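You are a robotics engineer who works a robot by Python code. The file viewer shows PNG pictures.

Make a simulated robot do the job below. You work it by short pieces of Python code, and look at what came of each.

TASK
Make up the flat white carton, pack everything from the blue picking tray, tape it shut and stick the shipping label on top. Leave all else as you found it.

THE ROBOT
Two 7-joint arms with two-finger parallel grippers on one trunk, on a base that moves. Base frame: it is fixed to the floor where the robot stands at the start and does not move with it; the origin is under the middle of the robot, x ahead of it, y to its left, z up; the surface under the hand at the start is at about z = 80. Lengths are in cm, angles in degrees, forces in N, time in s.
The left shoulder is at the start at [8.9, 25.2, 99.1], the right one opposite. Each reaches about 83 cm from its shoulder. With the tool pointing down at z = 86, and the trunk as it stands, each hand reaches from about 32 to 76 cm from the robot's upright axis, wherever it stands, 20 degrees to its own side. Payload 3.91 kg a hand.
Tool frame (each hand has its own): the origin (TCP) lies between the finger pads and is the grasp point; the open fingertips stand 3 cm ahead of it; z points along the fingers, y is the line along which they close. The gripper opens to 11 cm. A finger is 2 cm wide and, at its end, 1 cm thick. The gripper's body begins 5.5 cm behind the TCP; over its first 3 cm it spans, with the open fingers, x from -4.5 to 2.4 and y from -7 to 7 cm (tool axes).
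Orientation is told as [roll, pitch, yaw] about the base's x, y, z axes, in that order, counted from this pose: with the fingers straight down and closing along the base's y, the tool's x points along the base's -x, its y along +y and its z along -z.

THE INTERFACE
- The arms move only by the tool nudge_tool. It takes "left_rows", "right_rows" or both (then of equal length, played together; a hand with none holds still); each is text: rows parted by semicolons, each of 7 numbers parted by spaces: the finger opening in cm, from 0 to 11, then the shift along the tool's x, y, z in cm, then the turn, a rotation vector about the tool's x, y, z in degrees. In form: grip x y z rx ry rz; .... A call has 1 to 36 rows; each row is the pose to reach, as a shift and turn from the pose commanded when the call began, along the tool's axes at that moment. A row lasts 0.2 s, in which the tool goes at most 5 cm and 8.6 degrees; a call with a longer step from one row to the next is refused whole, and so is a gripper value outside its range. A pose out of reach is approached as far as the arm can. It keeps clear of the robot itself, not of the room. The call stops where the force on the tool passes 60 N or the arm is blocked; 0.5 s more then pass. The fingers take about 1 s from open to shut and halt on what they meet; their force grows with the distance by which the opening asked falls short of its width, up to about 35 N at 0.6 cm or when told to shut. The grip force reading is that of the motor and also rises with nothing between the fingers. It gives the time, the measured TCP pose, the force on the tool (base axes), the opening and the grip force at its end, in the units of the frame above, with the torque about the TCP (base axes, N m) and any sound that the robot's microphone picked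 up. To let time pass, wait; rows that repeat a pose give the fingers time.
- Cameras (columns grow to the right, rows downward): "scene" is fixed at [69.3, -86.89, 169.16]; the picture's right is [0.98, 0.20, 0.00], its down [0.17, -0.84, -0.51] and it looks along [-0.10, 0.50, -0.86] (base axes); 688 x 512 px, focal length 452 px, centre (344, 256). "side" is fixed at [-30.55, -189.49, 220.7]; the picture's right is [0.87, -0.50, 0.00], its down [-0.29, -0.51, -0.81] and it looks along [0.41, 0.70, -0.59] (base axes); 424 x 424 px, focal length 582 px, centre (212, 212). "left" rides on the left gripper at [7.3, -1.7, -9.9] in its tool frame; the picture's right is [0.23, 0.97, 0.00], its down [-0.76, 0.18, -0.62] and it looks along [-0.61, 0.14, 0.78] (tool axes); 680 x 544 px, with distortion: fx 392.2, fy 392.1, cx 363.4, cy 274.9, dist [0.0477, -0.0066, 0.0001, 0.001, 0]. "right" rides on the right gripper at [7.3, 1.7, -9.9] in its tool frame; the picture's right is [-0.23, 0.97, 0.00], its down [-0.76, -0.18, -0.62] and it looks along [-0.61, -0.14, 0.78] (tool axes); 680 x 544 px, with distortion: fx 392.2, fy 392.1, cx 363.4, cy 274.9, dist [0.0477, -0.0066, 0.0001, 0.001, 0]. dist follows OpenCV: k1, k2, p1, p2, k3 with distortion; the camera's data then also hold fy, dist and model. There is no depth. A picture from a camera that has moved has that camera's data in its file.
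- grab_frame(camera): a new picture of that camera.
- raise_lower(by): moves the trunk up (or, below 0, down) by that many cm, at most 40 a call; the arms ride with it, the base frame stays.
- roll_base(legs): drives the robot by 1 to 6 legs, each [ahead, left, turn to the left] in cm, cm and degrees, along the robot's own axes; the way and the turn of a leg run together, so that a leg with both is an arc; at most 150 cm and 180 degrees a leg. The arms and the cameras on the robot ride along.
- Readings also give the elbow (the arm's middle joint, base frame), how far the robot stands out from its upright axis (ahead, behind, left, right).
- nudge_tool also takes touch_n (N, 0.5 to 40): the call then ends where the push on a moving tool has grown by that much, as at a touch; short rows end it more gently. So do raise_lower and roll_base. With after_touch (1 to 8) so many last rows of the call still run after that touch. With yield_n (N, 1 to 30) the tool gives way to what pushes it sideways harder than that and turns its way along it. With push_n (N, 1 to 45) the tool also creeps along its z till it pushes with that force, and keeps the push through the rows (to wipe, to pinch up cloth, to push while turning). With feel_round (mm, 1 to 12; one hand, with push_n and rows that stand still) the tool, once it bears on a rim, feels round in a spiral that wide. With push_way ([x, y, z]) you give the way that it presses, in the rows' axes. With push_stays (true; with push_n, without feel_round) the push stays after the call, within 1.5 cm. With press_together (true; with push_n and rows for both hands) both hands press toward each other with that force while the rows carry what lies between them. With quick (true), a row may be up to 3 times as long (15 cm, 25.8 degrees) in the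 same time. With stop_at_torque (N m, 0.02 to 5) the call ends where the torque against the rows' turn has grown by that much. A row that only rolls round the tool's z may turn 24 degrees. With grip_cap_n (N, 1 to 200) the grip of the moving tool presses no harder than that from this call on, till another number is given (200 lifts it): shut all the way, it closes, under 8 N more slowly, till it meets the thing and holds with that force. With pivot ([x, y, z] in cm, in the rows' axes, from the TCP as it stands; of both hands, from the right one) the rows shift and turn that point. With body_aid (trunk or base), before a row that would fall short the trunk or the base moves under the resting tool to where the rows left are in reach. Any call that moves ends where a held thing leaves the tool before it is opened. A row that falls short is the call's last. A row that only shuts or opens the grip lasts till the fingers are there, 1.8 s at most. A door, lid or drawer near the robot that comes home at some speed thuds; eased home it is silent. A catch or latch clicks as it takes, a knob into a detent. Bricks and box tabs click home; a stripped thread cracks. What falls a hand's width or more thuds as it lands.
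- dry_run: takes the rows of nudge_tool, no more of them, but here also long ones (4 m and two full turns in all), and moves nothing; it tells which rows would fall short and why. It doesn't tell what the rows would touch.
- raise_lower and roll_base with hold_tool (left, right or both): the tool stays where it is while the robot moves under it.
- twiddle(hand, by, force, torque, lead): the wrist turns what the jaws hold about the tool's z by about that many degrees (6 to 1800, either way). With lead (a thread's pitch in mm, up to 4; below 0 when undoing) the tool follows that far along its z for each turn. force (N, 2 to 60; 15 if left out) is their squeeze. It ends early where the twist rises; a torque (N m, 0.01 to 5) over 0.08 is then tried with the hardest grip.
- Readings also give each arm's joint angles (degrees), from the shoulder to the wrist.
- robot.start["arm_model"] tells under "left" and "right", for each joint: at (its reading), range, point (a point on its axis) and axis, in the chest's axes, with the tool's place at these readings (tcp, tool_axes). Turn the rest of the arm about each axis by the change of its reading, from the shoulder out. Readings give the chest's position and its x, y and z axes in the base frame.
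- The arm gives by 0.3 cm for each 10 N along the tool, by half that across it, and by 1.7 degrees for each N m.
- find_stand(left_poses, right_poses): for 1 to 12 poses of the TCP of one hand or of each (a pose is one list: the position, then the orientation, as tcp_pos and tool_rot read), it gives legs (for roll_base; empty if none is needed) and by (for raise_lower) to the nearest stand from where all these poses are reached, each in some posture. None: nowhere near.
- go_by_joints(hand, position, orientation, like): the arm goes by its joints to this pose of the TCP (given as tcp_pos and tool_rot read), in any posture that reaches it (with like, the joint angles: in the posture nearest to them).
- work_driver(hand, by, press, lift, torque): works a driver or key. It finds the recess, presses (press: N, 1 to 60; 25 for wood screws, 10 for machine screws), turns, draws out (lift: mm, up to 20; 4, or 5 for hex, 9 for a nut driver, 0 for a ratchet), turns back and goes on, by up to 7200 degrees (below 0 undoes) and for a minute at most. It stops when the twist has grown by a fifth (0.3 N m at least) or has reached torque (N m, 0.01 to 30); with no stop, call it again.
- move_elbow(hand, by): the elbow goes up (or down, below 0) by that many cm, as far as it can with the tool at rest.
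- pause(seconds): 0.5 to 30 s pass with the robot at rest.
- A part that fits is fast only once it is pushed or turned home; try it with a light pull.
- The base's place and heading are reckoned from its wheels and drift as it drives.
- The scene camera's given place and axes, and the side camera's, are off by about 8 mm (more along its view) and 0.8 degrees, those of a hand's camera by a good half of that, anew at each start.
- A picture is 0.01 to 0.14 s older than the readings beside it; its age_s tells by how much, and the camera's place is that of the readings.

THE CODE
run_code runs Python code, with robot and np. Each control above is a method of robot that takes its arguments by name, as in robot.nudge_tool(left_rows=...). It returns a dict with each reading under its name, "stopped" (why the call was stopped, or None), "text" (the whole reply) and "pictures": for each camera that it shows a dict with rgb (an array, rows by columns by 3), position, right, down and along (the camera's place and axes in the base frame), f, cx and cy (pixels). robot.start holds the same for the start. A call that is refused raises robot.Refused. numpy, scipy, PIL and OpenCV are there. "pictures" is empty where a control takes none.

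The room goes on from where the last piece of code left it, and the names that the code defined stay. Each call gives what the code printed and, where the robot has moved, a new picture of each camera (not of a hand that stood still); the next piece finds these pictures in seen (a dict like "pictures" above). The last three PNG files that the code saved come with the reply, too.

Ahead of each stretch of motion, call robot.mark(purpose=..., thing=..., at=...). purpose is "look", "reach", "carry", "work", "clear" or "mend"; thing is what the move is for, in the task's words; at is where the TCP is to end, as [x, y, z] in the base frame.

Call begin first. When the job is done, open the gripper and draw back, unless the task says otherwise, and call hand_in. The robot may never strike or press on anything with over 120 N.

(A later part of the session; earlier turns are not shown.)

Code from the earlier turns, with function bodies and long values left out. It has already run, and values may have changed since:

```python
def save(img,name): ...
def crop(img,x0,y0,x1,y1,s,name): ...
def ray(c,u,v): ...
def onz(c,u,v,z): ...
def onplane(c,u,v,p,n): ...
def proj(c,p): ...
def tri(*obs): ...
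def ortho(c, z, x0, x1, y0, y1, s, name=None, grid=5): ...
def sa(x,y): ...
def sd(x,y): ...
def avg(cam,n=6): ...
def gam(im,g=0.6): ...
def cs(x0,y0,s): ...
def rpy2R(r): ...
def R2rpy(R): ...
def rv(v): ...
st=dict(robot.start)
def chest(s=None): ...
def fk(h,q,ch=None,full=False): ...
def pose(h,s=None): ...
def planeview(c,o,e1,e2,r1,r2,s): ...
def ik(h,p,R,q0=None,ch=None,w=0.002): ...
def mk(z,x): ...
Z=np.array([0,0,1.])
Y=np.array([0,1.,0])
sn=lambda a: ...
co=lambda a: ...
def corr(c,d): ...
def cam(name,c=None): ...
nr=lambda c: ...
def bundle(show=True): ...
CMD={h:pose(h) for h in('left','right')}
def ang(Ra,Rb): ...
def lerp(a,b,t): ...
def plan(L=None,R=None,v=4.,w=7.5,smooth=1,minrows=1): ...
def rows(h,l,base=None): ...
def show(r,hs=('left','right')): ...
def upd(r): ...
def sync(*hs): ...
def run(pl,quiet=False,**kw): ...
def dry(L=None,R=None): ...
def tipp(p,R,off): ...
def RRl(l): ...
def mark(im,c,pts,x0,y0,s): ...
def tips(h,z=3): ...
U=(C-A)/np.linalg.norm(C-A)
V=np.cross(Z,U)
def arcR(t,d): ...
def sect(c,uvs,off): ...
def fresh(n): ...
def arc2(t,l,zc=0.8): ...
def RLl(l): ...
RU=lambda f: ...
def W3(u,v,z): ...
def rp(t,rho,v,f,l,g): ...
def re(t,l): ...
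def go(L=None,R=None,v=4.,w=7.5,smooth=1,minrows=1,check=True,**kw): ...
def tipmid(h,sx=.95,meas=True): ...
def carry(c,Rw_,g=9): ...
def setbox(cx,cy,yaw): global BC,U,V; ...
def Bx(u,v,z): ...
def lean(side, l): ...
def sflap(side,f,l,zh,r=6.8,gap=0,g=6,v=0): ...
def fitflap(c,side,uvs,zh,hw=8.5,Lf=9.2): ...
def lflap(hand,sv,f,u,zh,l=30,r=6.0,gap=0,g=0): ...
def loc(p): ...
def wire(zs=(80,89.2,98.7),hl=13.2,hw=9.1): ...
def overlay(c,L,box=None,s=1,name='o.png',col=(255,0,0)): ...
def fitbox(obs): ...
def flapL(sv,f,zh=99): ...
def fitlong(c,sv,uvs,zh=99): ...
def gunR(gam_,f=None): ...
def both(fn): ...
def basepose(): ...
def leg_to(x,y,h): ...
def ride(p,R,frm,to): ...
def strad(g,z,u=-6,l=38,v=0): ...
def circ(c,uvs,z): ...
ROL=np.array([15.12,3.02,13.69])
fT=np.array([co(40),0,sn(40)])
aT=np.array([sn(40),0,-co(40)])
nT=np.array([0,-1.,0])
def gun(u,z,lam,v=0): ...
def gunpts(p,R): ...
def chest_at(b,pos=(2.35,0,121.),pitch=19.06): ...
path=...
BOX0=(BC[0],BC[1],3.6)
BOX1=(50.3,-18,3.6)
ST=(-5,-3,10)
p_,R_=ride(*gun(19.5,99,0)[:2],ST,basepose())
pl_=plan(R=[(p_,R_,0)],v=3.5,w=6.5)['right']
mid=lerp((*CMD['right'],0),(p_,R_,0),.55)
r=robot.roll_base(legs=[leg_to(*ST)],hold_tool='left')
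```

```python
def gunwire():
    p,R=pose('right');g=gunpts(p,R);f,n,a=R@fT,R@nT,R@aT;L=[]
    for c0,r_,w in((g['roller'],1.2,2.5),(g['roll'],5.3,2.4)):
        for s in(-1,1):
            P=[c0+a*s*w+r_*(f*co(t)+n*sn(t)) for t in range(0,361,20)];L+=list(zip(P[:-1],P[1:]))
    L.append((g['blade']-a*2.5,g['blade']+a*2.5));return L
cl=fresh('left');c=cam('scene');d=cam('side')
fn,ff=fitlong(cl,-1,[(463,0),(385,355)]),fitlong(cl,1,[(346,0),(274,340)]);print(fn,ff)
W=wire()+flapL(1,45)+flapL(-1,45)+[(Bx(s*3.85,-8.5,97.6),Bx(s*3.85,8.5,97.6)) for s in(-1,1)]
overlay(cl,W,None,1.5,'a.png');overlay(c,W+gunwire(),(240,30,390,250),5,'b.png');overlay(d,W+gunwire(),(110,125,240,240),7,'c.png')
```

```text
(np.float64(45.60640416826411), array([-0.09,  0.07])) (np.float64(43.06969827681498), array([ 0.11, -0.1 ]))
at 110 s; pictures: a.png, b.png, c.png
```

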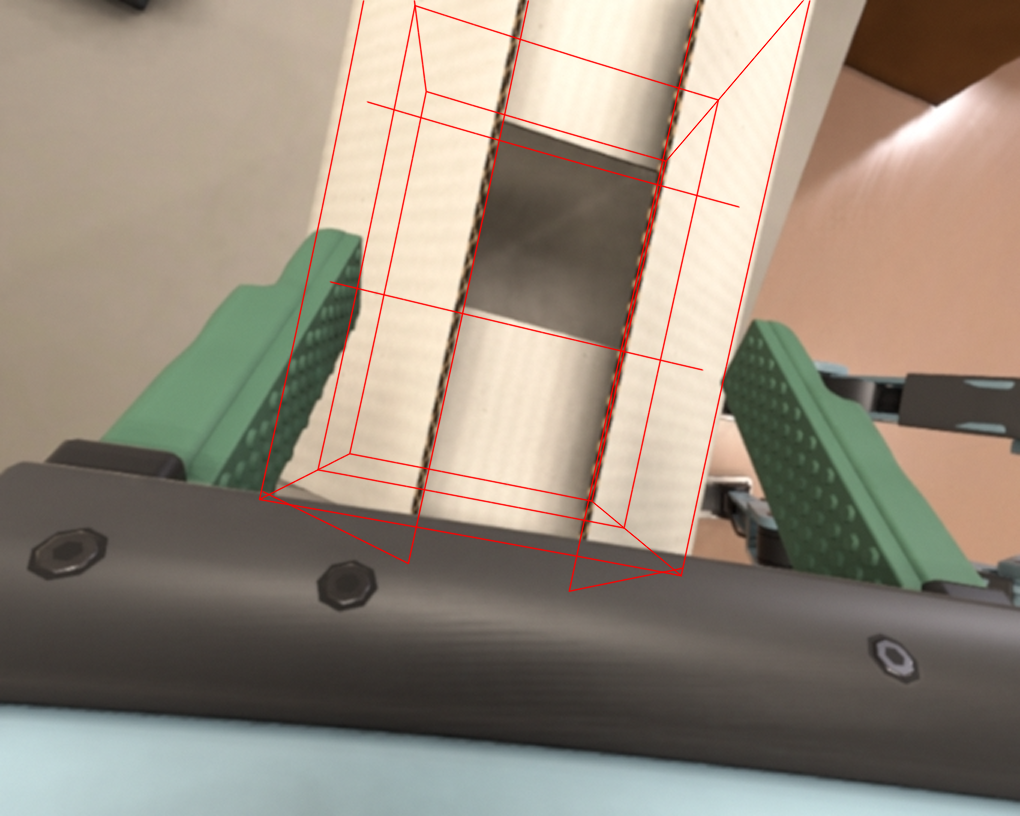

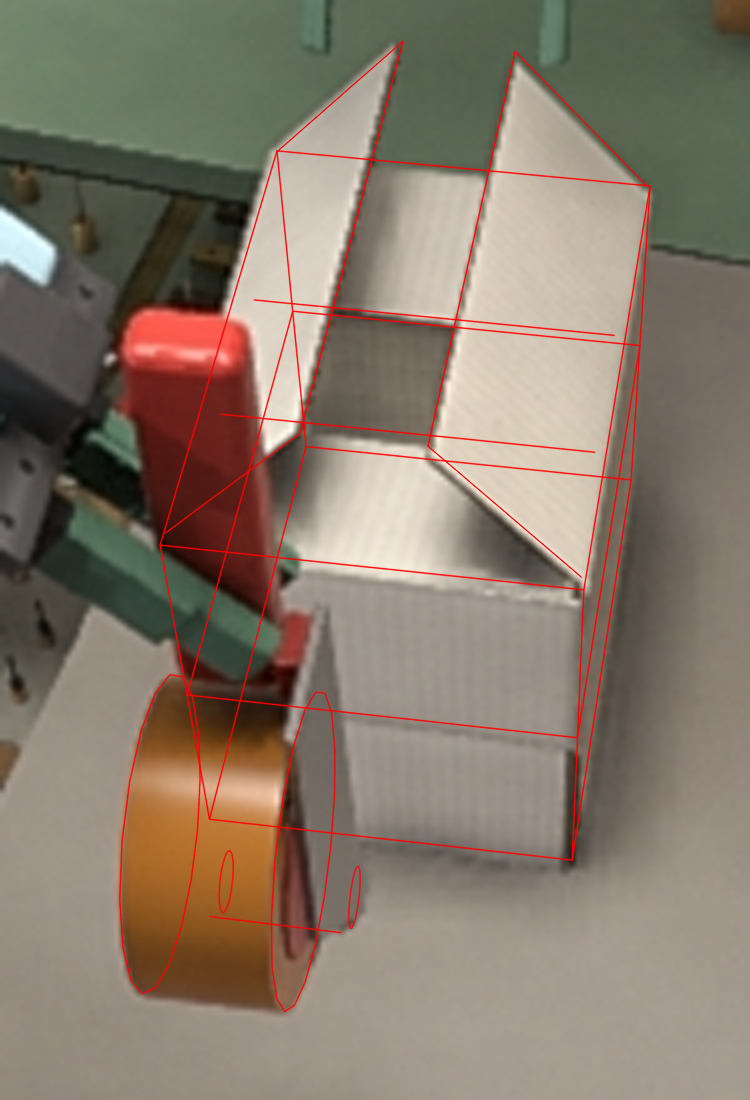

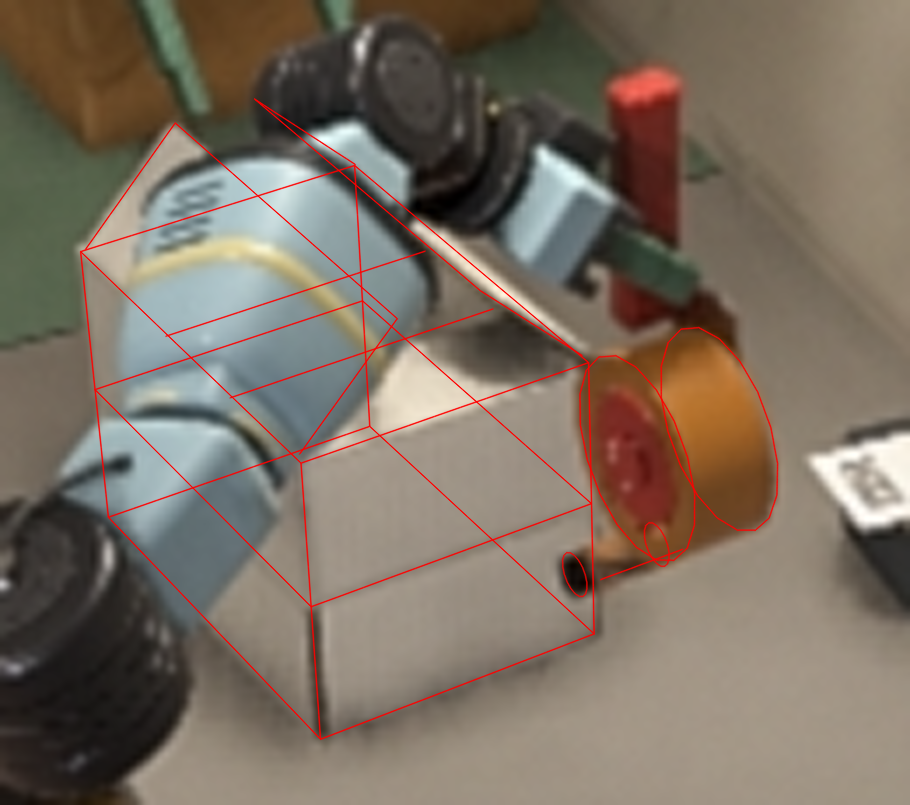

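```python
q=Bx(.4,.1,0);setbox(q[0],q[1],3.6);BOX0=(q[0],q[1],3.6)
def sclose(f,zh=99.1,r=5.5,u=-6,gap=0): return strad(2*(8.95-r*sn(f)+.2*co(f)),zh+r*co(f)+.25*sn(f)+gap,u=u)
robot.mark(purpose='work',thing='long bottom flaps of the carton',at=list(sclose(90)[0]))
r=go(L=[sclose(44,gap=1.2)],v=2.5,quiet=True)
r=go(L=[sclose(f) for f in(44,55,66,77,86,90)],v=.8,smooth=0)
if not r['stopped']:
    setbox(*BOX1);robot.mark(purpose='carry',thing='flat white carton',at=list(sclose(90)[0]))
    r=go(L=[sclose(90)],v=1.1)
```

```text
[left off by [-0.14  0.09  0.39], 0.7 deg]
t 113.5 stopped: None
  left [49.14, -0.26, 102.69] [0.2, 38.6, 93.4] F [0.5, 0.1, 9.5] T [-0.1, 0.03, 0.0] w 6.95 gf 3.7 q [93, 12, -69, 75, -86, 72, -40]
  | left joints allow a turn about the tool's z of: [130.0, -210.0] / stops so far: 1
  [left off by [-0.2   0.13  0.45], 0.4 deg]
t 115.9 stopped: None
  left [49.65, -10.79, 102.75] [0.3, 38.1, 93.5] F [0.5, 1.3, 7.1] T [-0.03, 0.0, 0.0] w 6.94 gf 2.6 q [95, -4, -72, 62, -89, 69, -37]
  | left joints allow a turn about the tool's z of: [130.0, -210.0] / stops so far: 1
at 116 s; pictures: scene, left, side
```

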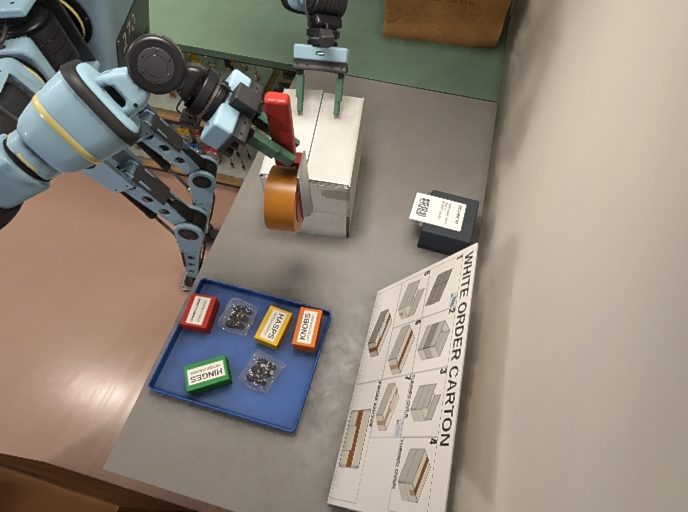

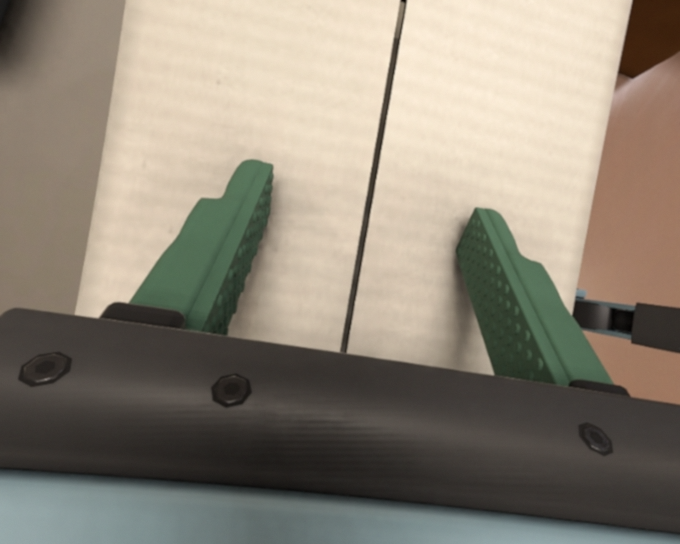

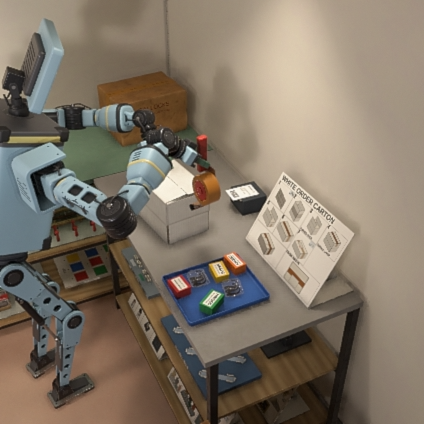

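```python
pl,Rl=CMD['left']
robot.mark(purpose='reach',thing='bottom seam of the carton',at=list(gun(16.4,94.3,0)[0]))
r=go(L=[(pl-Z*1.0,Rl,6.9)],R=[gun(16.6,94.3,0)],v=1.2)
cl=fresh('left');c=fresh('scene');d=fresh('side')
overlay(cl,wire((80,89.2,99.4))+[(Bx(-13,0,99.4),Bx(13,0,99.4))],None,1.5,'a.png');overlay(c,wire((80,89.2,99.2))+gunwire(),(240,70,390,260),6,'b.png');overlay(d,wire((80,89.2,99.2))+gunwire(),(120,135,240,255),8,'c.png')
```

```text
[left off by [-0.17  0.22  0.9 ], 0.7 deg]
t 117.9 stopped: None
  left [49.68, -10.7, 102.2] [0.0, 38.6, 93.3] F [-2.2, 2.9, 16.4] T [-0.08, -0.02, 0.01] w 6.85 gf 0.0 q [95, -4, -72, 62, -89, 68, -38]
  right [50.93, -37.64, 114.66] [0.1, -50.1, 3.6] F [-0.1, 0.7, -4.3] T [0.07, 0.07, 0.04] w 2.19 gf 35.3 q [108, 87, -76, 125, -119, 65, -131]
  | left joints allow a turn about the tool's z of: [130.0, -210.0] / right joints allow a turn about the tool's z of: [300.0, -40.0] / stops so far: 1
at 118 s; pictures: scene, right, left, side, a.png, b.png, c.png
```

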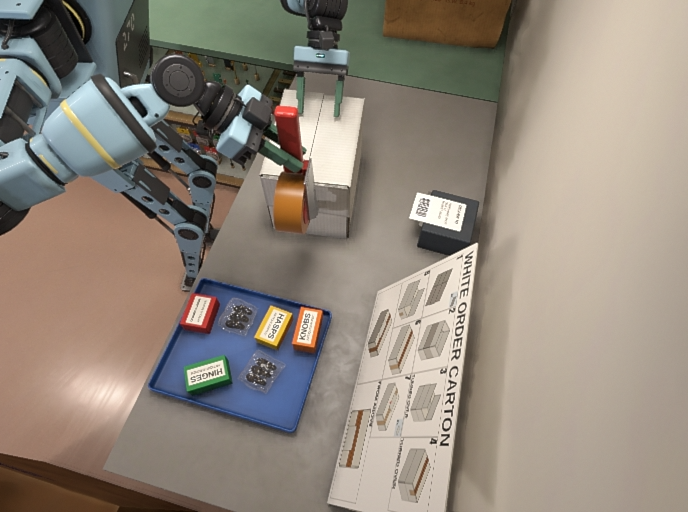

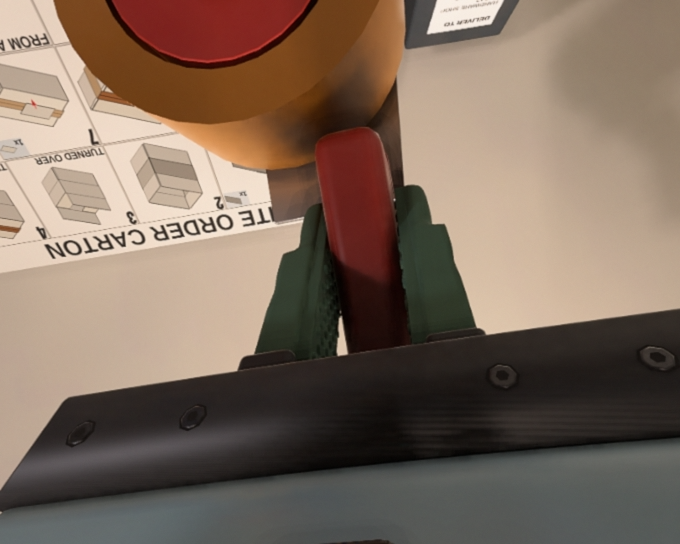

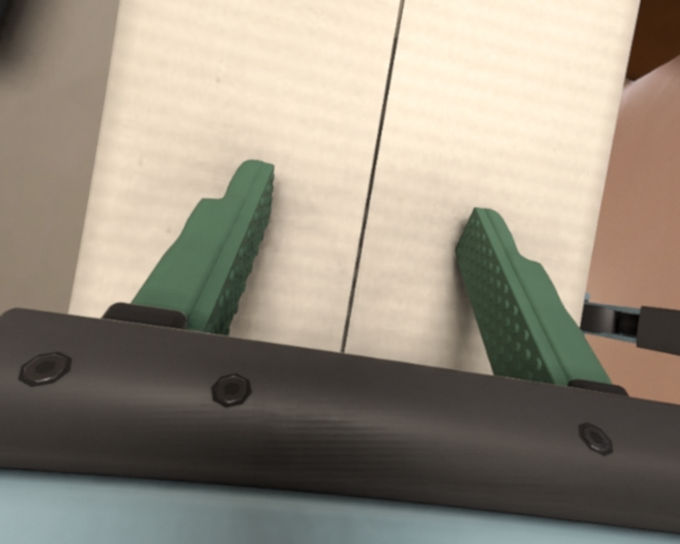

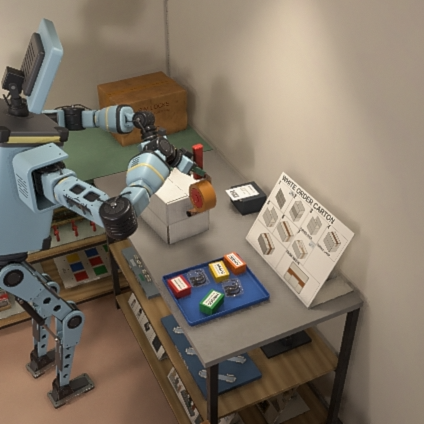

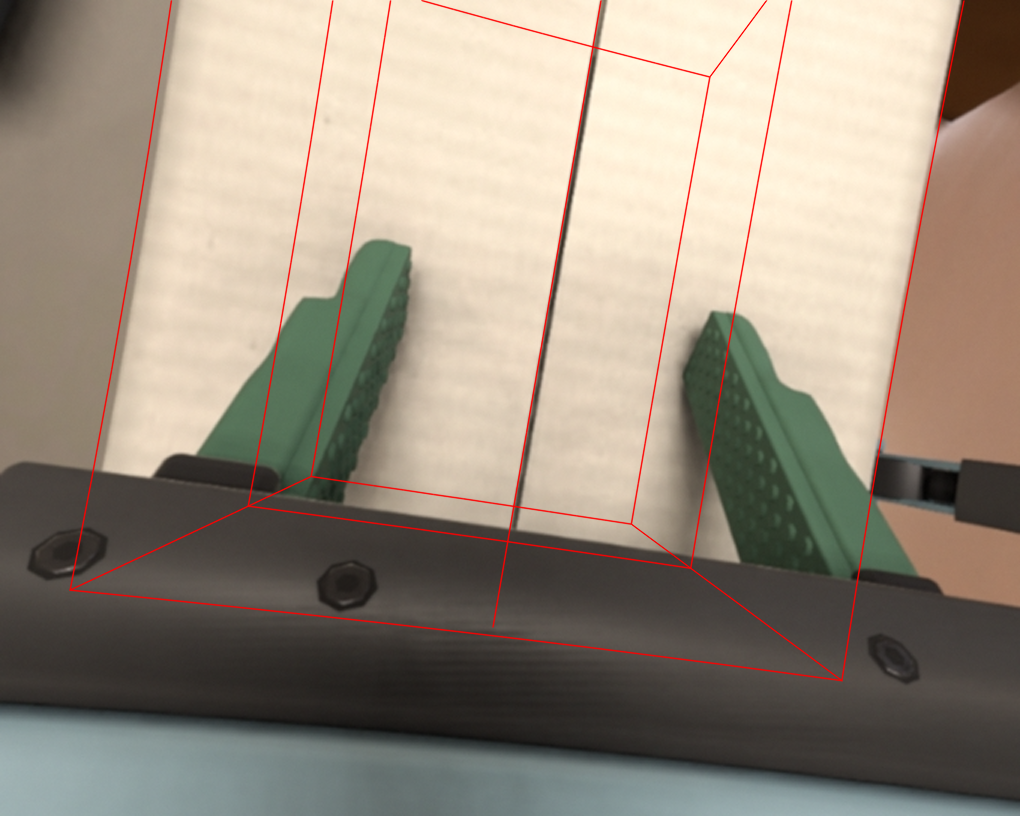

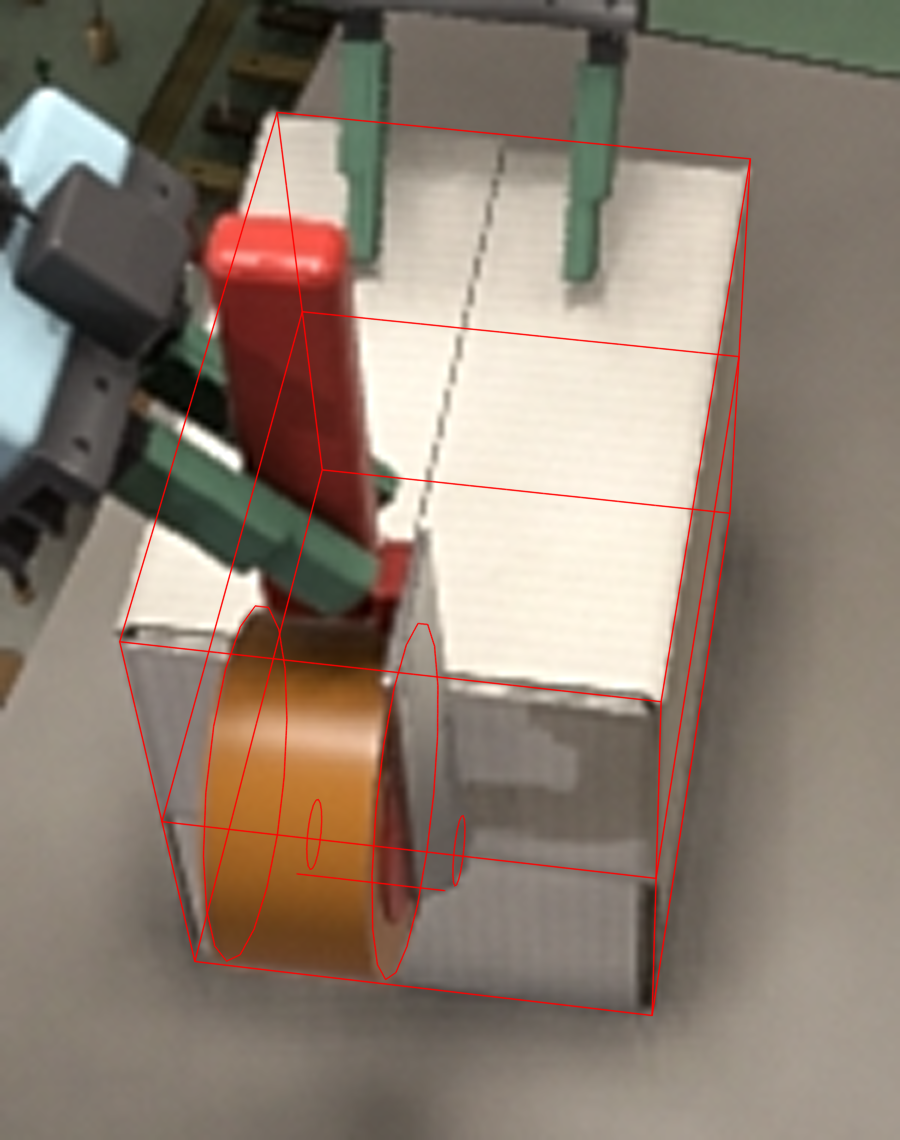

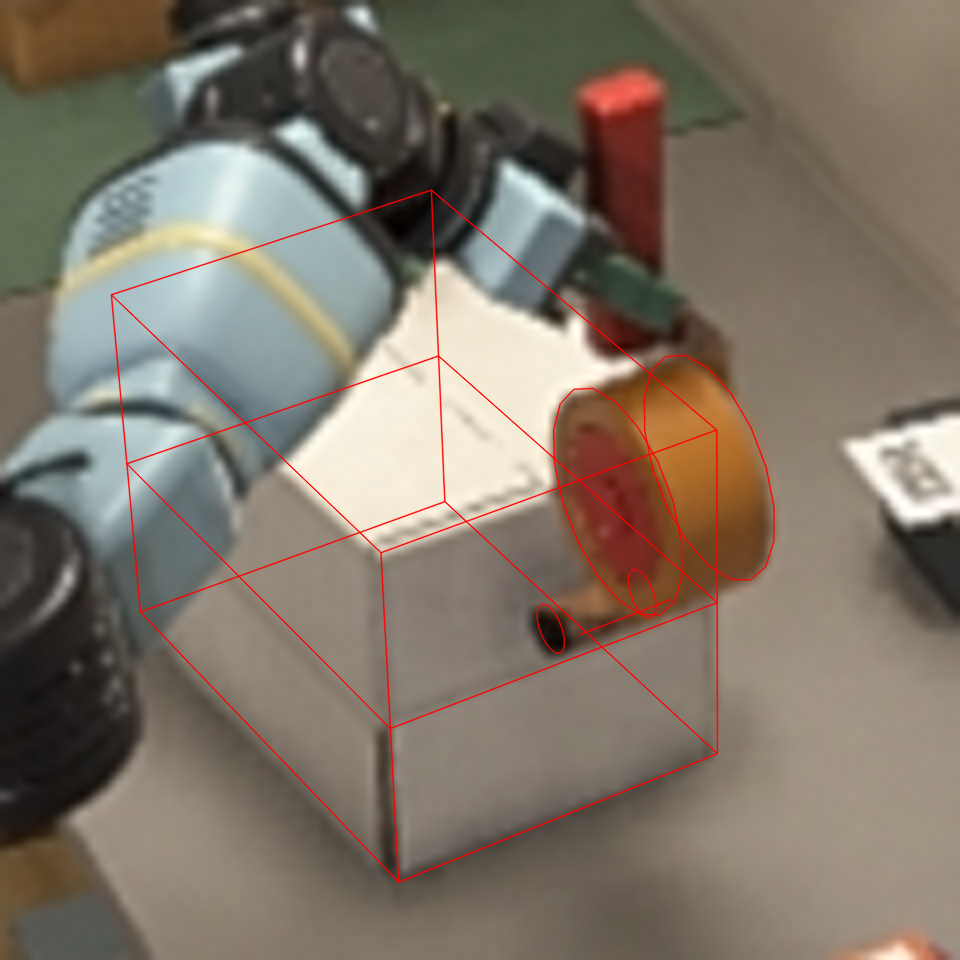

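```python
def roller():
    p,R=pose('right');return loc(p+R@ROL)
def gstat(r=None):
    F=np.array(st['right_force'])+[0,0,4.2];Fl=np.array(st['left_force'])
    print('  roller',roller(),'Fgun(u,v,z)',np.array([F@U,F@V,F[2]]),'Fleft',np.array([Fl@U,Fl@V,Fl[2]]))
robot.mark(purpose='work',thing='tape on the bottom seam',at=list(gun(14.3,94.3,-15)[0]))
r=go(R=[gun(15.6,94.3,-15)],v=2.5,w=4,quiet=True);gstat()
r=go(R=[gun(13.0,94.3,-15)],v=.3,touch_n=5);gstat()
```

```text
roller [15.84  0.04 94.14] Fgun(u,v,z) [-0.24 -0.59  0.4 ] Fleft [-2.91 -0.12 15.9 ]
  [right off by [ 0.08 -1.21  0.04], 1.5 deg]
t 121.3 stopped: stopped in row 8 (right hand): the force on the tool changed by as much as was asked; the commanded pose now lies on the row's line, as far along as the tool got
  right [50.94, -40.41, 113.25] [20.7, -48.2, -12.6] F [0.6, -2.5, -4.8] T [-0.47, 0.02, -0.08] w 2.19 gf 35.0 q [104, 94, -77, 120, -108, 50, -134]
  | right joints allow a turn about the tool's z of: [300.0, -30.0] / stops so far: 1 / stopped in row 8 (right hand): the force on the tool changed by as much as was asked; the commanded pose now lies on the row's line, as far along as the tool got
  roller [14.68  0.1  94.15] Fgun(u,v,z) [ 2.53  0.44 -0.6 ] Fleft [-0.43 -0.47  7.3 ]
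at 121 s; pictures: scene, right, left, side
```

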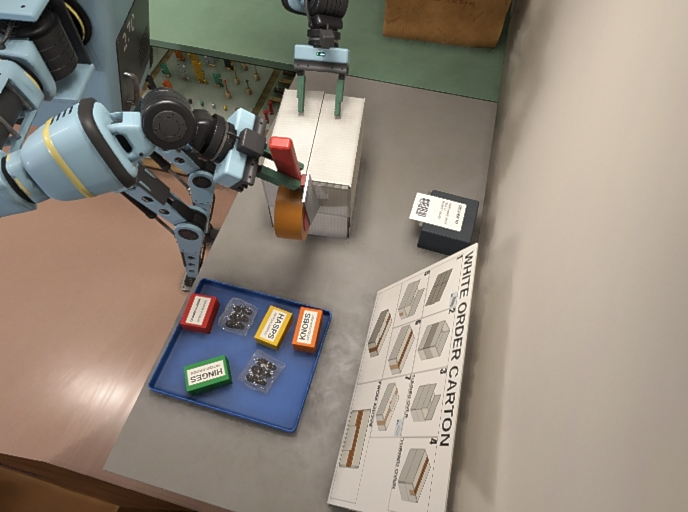

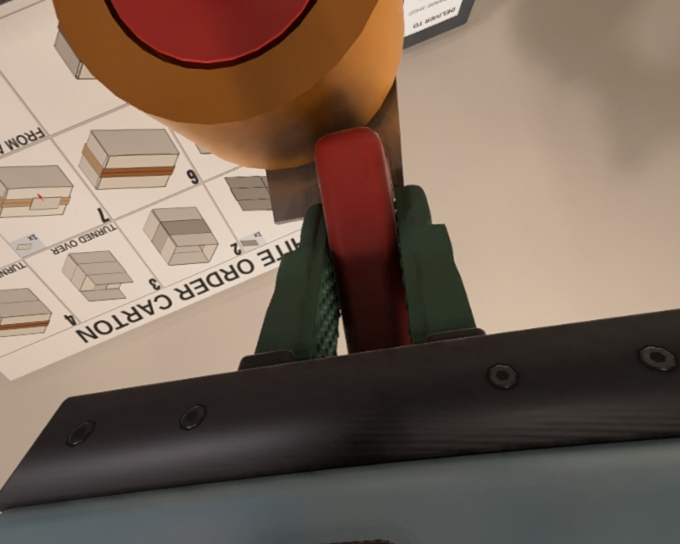

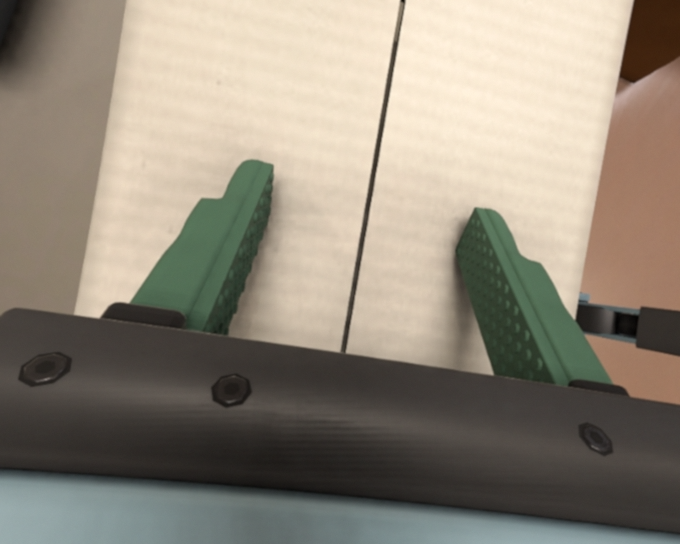

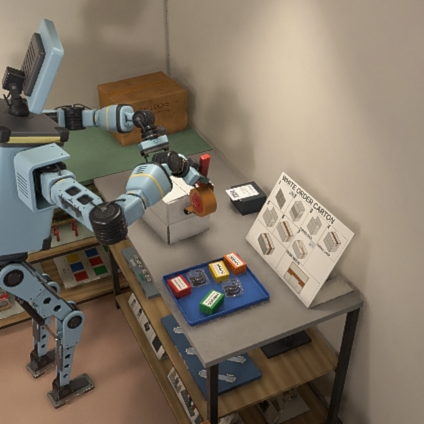

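```python
CMD['right']=gun(14.21,94.3,-15)[:2];sync('left');pl,Rl=CMD['left'];pl2=pl-Z*1.4
r=go(L=[(pl2,Rl,6.9)],R=[gun(13.6,94.3,-15)],v=.5,minrows=3);gstat()
r=go(R=[gun(13.6,98.0,-12)],v=.6);gstat()
d=fresh('side');crop(d['rgb'],160,170,240,250,10,'a.png')
```

```text
[left off by [-0.02  0.01  0.95], 0.6 deg]
  [right off by [ 0.1  -0.26  0.22], 2.2 deg]
t 122.2 stopped: None
  left [49.84, -10.7, 102.24] [0.0, 39.5, 93.2] F [-0.5, 2.8, 27.1] T [-0.23, 0.17, 0.01] w 6.86 gf 0.1 q [94, -4, -72, 62, -89, 67, -39]
  right [51.0, -40.06, 113.43] [19.5, -48.2, -11.5] F [0.3, -7.2, -3.0] T [-1.28, -0.05, -0.14] w 2.19 gf 35.3 q [104, 93, -76, 120, -109, 51, -133]
  | left joints allow a turn about the tool's z of: [130.0, -210.0] / right joints allow a turn about the tool's z of: [300.0, -40.0] / stops so far: 1
  roller [14.58  0.08 94.23] Fgun(u,v,z) [ 7.2  -0.15  1.2 ] Fleft [-2.83 -0.32 27.1 ]
  [right off by [ 0.01 -0.23 -0.01], 2.3 deg]
t 124.2 stopped: None
  right [50.85, -39.03, 117.3] [15.0, -49.0, -8.4] F [-0.3, -5.9, -4.3] T [-1.28, 0.08, -0.09] w 2.19 gf 34.5 q [107, 90, -71, 121, -108, 61, -133]
  | right joints allow a turn about the tool's z of: [300.0, -40.0] / heard: rip, rip / stops so far: 1
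  roller [14.59  0.05 97.73] Fgun(u,v,z) [ 5.87 -0.67 -0.1 ] Fleft [-3.17  0.6  25.7 ]
at 124 s; pictures: scene, right, left, side, a.png
```

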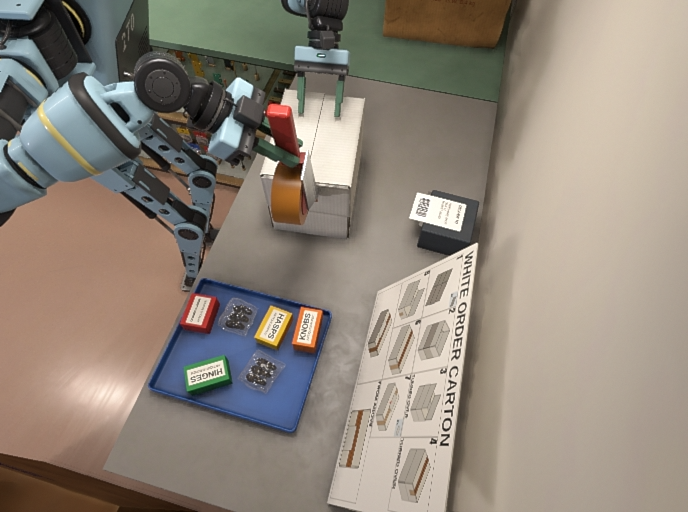

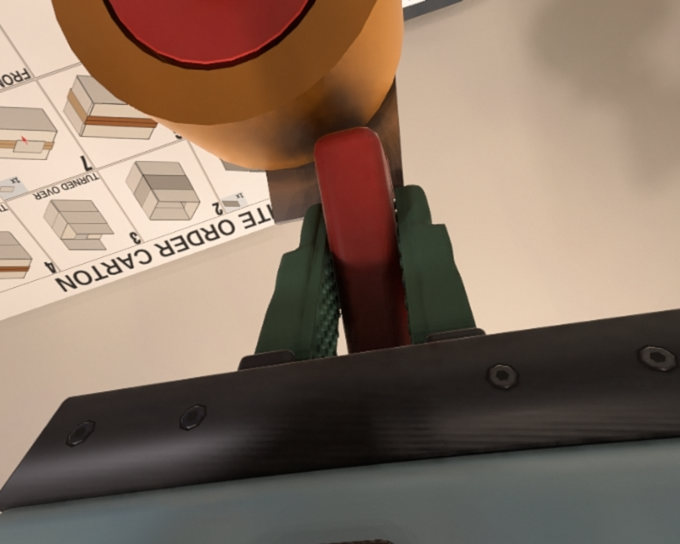

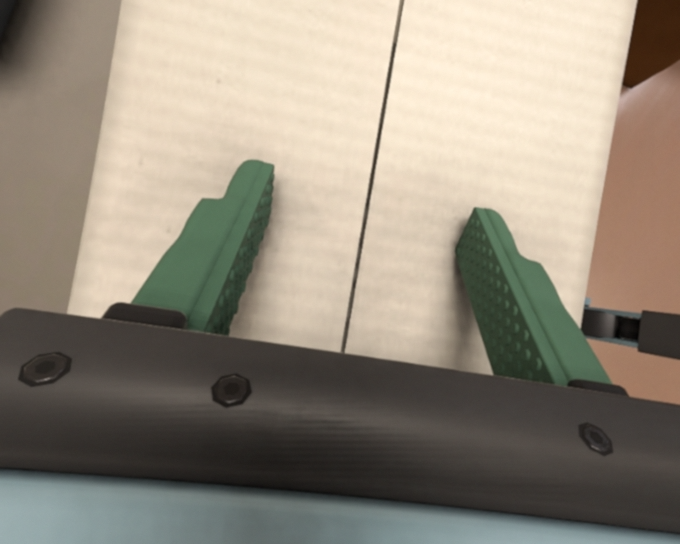

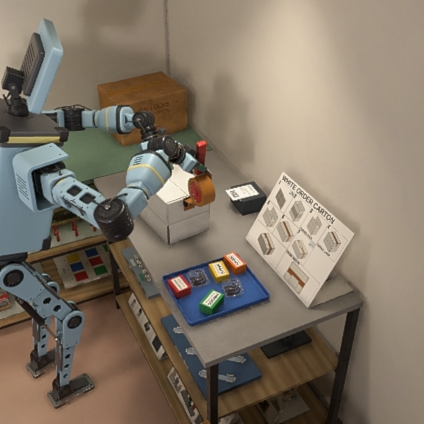

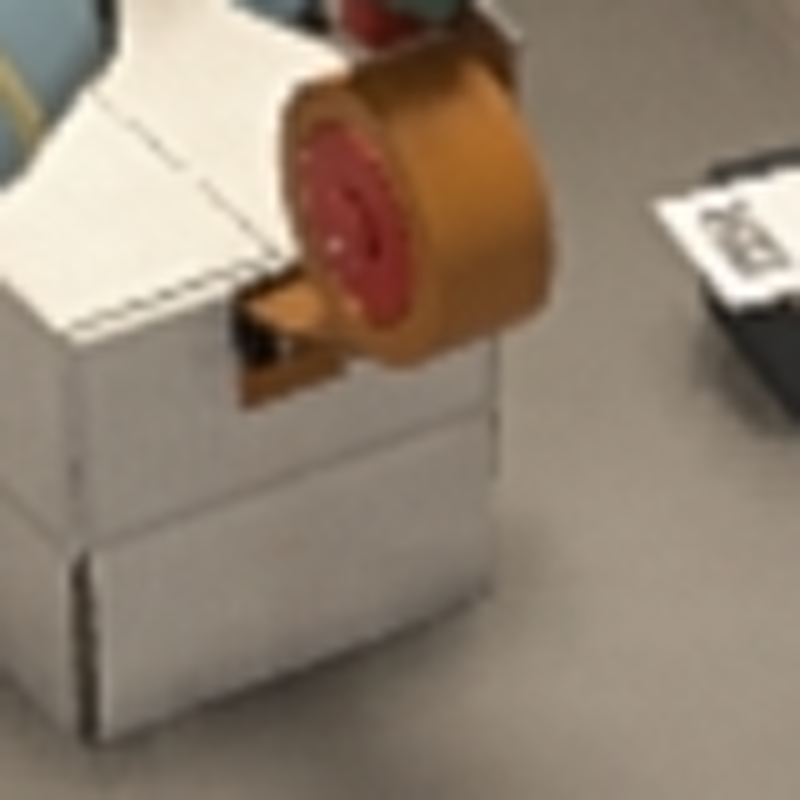

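```python
pl,Rl=CMD['left'];pl2=pl+Z*.3
Rw=[gun(13.65,98.9,-10),gun(13.55,99.7,-8),gun(13.0,100.15,-6),gun(12,100.15,-4),gun(10.5,100.15,-1)]
r=run({'right':Rw,'left':[(pl+Z*.3*min(1,(i+1)/3),Rl,6.9) for i in range(5)]});gstat()
if not r['stopped']: r=go(R=[gun(3,100.15,12)],v=1.3);gstat()
d=fresh('side');crop(d['rgb'],140,150,240,250,8,'a.png');c=fresh('scene');crop(c['rgb'],245,80,385,250,5,'b.png')
```

```text
[right off by [-0.11  0.26  0.5 ], 0.8 deg]
  [left off by [-0.16 -0.11  0.71], 0.5 deg]
t 125.7 stopped: None
  right [50.29, -31.64, 120.98] [2.7, -50.4, 1.6] F [-0.6, -0.3, 2.5] T [0.36, 0.06, 0.03] w 2.18 gf 35.2 q [111, 77, -67, 125, -115, 79, -125]
  left [49.7, -10.82, 102.3] [-0.2, 39.4, 93.2] F [0.8, 3.4, 21.9] T [-0.15, 0.17, -0.05] w 6.86 gf 0.1 q [94, -4, -72, 62, -89, 67, -38]
  | left joints allow a turn about the tool's z of: [130.0, -210.0] / right joints allow a turn about the tool's z of: [300.0, -40.0] / heard: rip / stops so far: 1
  roller [  9.98   0.05 100.7 ] Fgun(u,v,z) [ 0.26 -0.62  6.7 ] Fleft [-3.34  1.01 21.9 ]
  [right off by [-0.2   0.15  0.6 ], 0.6 deg]
t 128.0 stopped: None
  right [49.44, -19.61, 121.31] [-18.3, -49.1, 17.7] F [0.1, -1.0, 6.6] T [-0.18, -0.04, -0.01] w 2.18 gf 34.9 q [118, 52, -75, 126, -125, 101, -115]
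  | right joints allow a turn about the tool's z of: [300.0, -60.0] / heard: rip / stops so far: 1
  roller [  2.78   0.01 100.75] Fgun(u,v,z) [ 1.    0.04 10.8 ] Fleft [-2.79 -1.33 21.5 ]
at 128 s; pictures: scene, right, side, a.png, b.png
```

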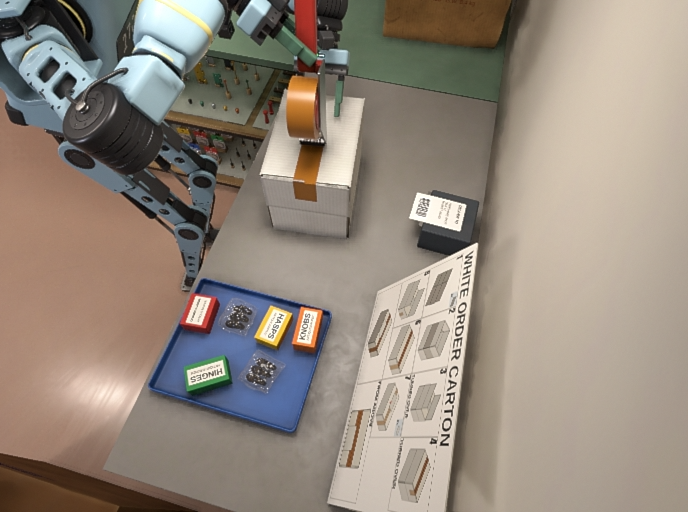

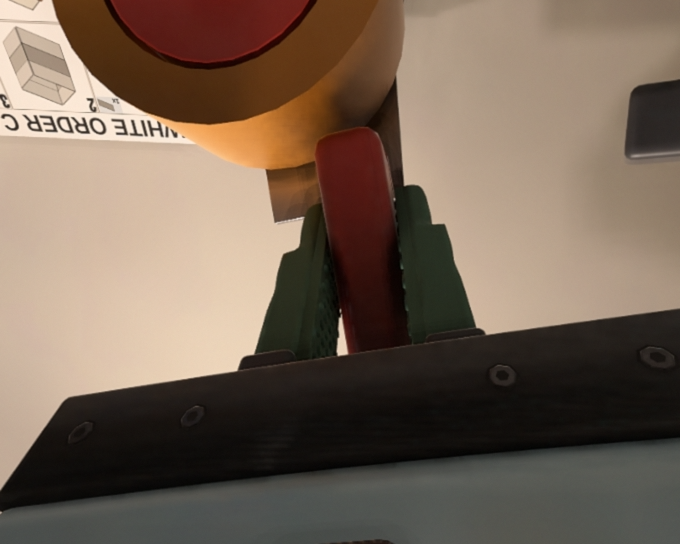

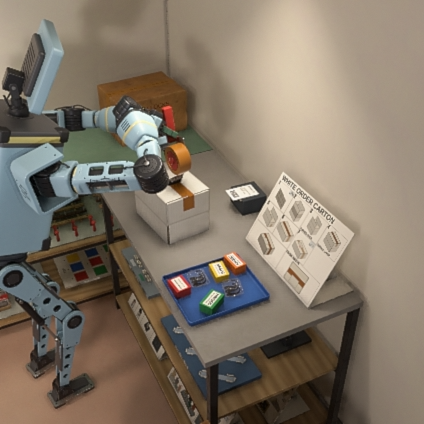

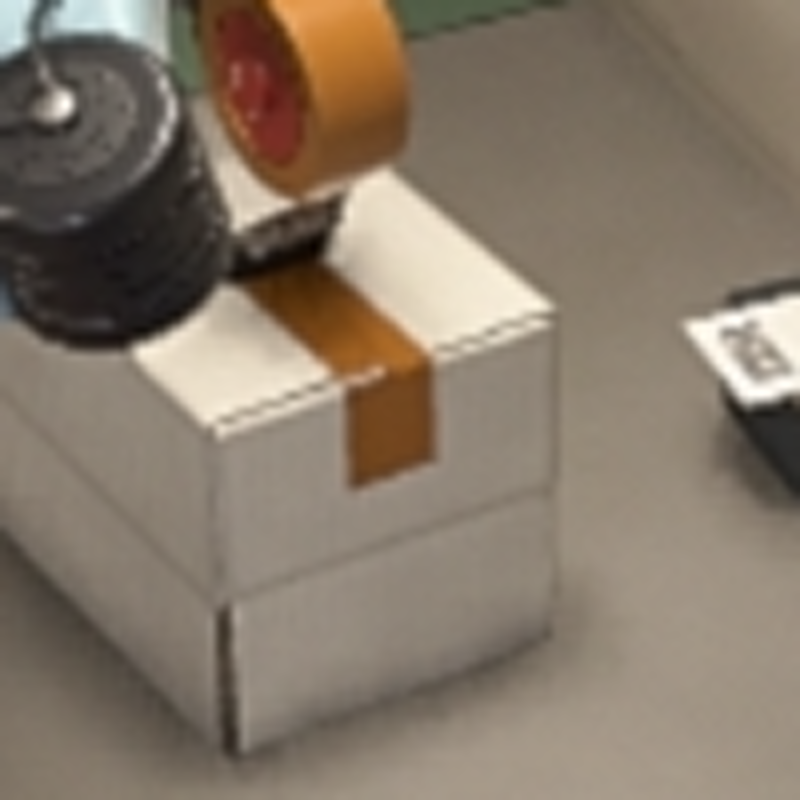

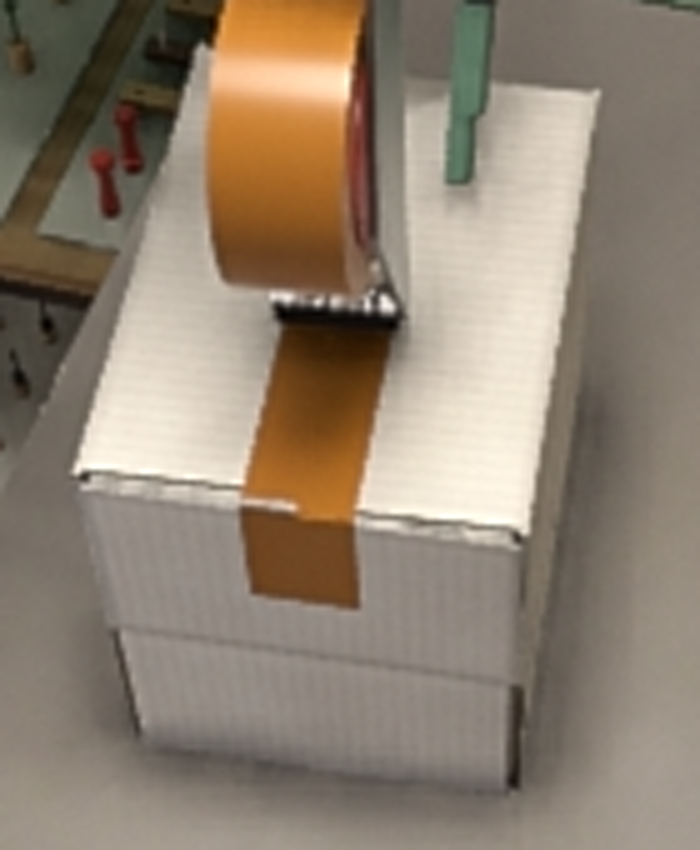

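```python
def edgehold(z,u=-4,v=-6.7,g=6,yw=25,dn=16):
    zz=(V*co(yw)+U*sn(yw))*co(dn)-Z*sn(dn);R=mk(zz,Z);return (tipp(Bx(u,v,z),R,[-.95,0,3]),R,g)
pl,Rl=CMD['left'];E=edgehold(101)
robot.mark(purpose='work',thing='flat white carton',at=list(edgehold(98.6)[0]))
m=lerp((pl,Rl,6.9),E,.5)
r=go(L=[(pl+Z*2.6,Rl,6.9),(tipp(Bx(-6.5,-4,102),m[1],[-.95,0,3]),m[1],6.4),E],v=2.5,w=7);gstat();print(st['left_elbow'],st['right_elbow'])
if not r['stopped']: r=go(L=[edgehold(98.3)],v=.7);gstat()
```

```text
Traceback (most recent call last):
  File "code65", line 7, in <module>
    r=go(L=[(pl+Z*2.6,Rl,6.9),(tipp(Bx(-6.5,-4,102),m[1],[-.95,0,3]),m[1],6.4),E],v=2.5,w=7);gstat();print(st['left_elbow'],st['right_elbow'])
  File "code24", line 7, in go
    if 'every row is in reach' not in d['text']: raise RuntimeError('DRY: '+d['text'][:700])
                                                 ^^^^^^^^^^^^^^^^^^^^^^^^^^^^^^^^^^^^^^^^^^^
RuntimeError: DRY: left hand would fall short: row 10, 11, 12 (row 10: joint 5 at its end (1 is at the shoulder); short by 0.9 cm and 6.0 degrees; another posture of the arm reaches the last pose; with body_aid the robot looks for a place from which the rows are in reach)
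at 128 s; pictures: scene, side
```

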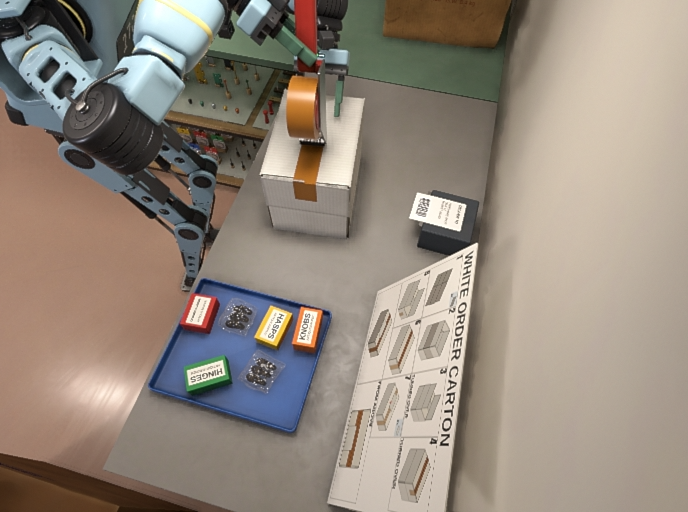

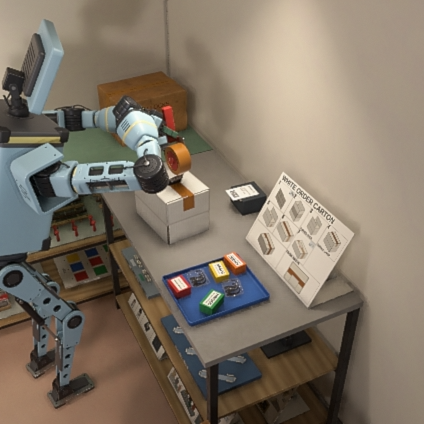

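```python
def ok(L=None,R=None,**kw):
    pl=plan(L,R,**kw);N=len(next(iter(pl.values())));idx=np.unique(np.linspace(0,N-1,min(N,36)).round().astype(int))
    return robot.dry_run(**{h+'_rows':rows(h,[l[i] for i in idx]) for h,l in pl.items()})['text'][:260]
def Lpath(**k):
    E=edgehold(101,**k);m=lerp((pl,Rl,6.9),E,.5)
    return [(pl+Z*2.6,Rl,6.9),(tipp(Bx(-6.5,-4,102),m[1],[-.95,0,3]),m[1],(6.9+E[2])/2),E]
for k in(dict(yw=35,dn=16,g=4.5),dict(yw=45,dn=16,g=3.5),dict(yw=35,dn=24,g=4.5),dict(yw=45,dn=22,g=3.5),dict(yw=25,dn=26,g=6)):
    W=Lpath(**k)+[edgehold(98.3,**k)];print(k,ok(L=W,v=2.5))
    q=None
    for p,R,g in W: q,e=ik('left',p,R,q)
    pts=fk('left',q,full=True)[2];print('   ',np.round(q),pts[3],pts[5])
q=None
for s in[(-3,100.2,22),(-10,100.2,35),(-14,99.5,45),(-14,94.5,45),(-14,94.5,25)]:
    p,R,_=gun(*s);q,e=ik('right',p,R,q);pts=fk('right',q,full=True)[2];print(s,np.round(q),round(e,2),pts[3],pts[5])
```

```text
{'yw': 35, 'dn': 16, 'g': 4.5} left hand would fall short: row 9, 10, 11 (row 9: joint 5 at its end (1 is at the shoulder); short by 1.2 cm and 8.0 degrees; another posture of the arm reaches the last pose; with body_aid the robot looks for a place from which the rows are in reach)
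    [ 136.  -22. -132.  107. -163.   64.  140.] [ 25.    13.21 132.04] [ 24.87  -5.73 107.66]
{'yw': 45, 'dn': 16, 'g': 3.5} left hand would fall short: row 9, 10 (row 9: joint 5 at its end (1 is at the shoulder); short by 1.2 cm and 5.0 degrees; another posture of the arm reaches the last pose; with body_aid the robot looks for a place from which the rows are in reach)
    [  24.  -22.  -33.  107. -163.   53.  -29.] [ 2.66  9.85 90.27] [ 28.85   1.16 104.1 ]
{'yw': 35, 'dn': 24, 'g': 4.5} left hand would fall short: row 10, 11 (row 10: joint 5 at its end (1 is at the shoulder); short by 0.9 cm and 4.0 degrees; another posture of the arm reaches the last pose; with body_aid the robot looks for a place from which the rows are in reach)
    [ 138.  -20. -133.  106. -163.   55.  140.] [ 24.89  14.09 132.96] [ 26.39  -4.77 108.57]
{'yw': 45, 'dn': 22, 'g': 3.5} left hand would fall short: row 9, 10 (row 9: joint 5 at its end (1 is at the shoulder); short by 0.5 cm and 2.0 degrees; another posture of the arm reaches the last pose; with body_aid the robot looks for a place from which the rows are in reach)
    [  71.    6.  -73.  106. -163.   55.   41.] [ 21.63  28.23 100.37] [ 29.96  -0.26 108.84]
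{'yw': 25, 'dn': 26, 'g': 6} every row is in reach
    [ 108.   -7. -109.  104. -163.   74.  103.] [ 28.64  21.68 118.69] [ 25.34  -7.37 108.8 ]
(-3, 100.2, 22) [ 121.   32.  -82.  118. -128.  111. -112.] 0.0 [ 35.09 -37.03 126.61] [ 34.23  -6.57 131.56]
(-10, 100.2, 35) [ 127.    9.  -94.  100. -126.  114. -111.] 0.0 [ 35.67 -23.54 130.05] [ 33.36   7.21 128.63]
(-14, 99.5, 45) [ 126.   -7. -101.   83. -125.  114. -116.] 0.0 [ 33.64 -14.62 129.32] [ 32.81  15.88 124.68]
(-14, 94.5, 45) [ 122.   -8. -104.   84. -128.  113. -112.] 0.0 [ 34.16 -14.18 126.55] [ 32.81  15.88 119.68]
(-14, 94.5, 25) [ 122.   11.  -95.  103. -128.  108. -101.] 0.0 [ 36.45 -24.61 127.47] [ 33.43   6.03 125.32]
at 128 s; pictures: scene, side
```

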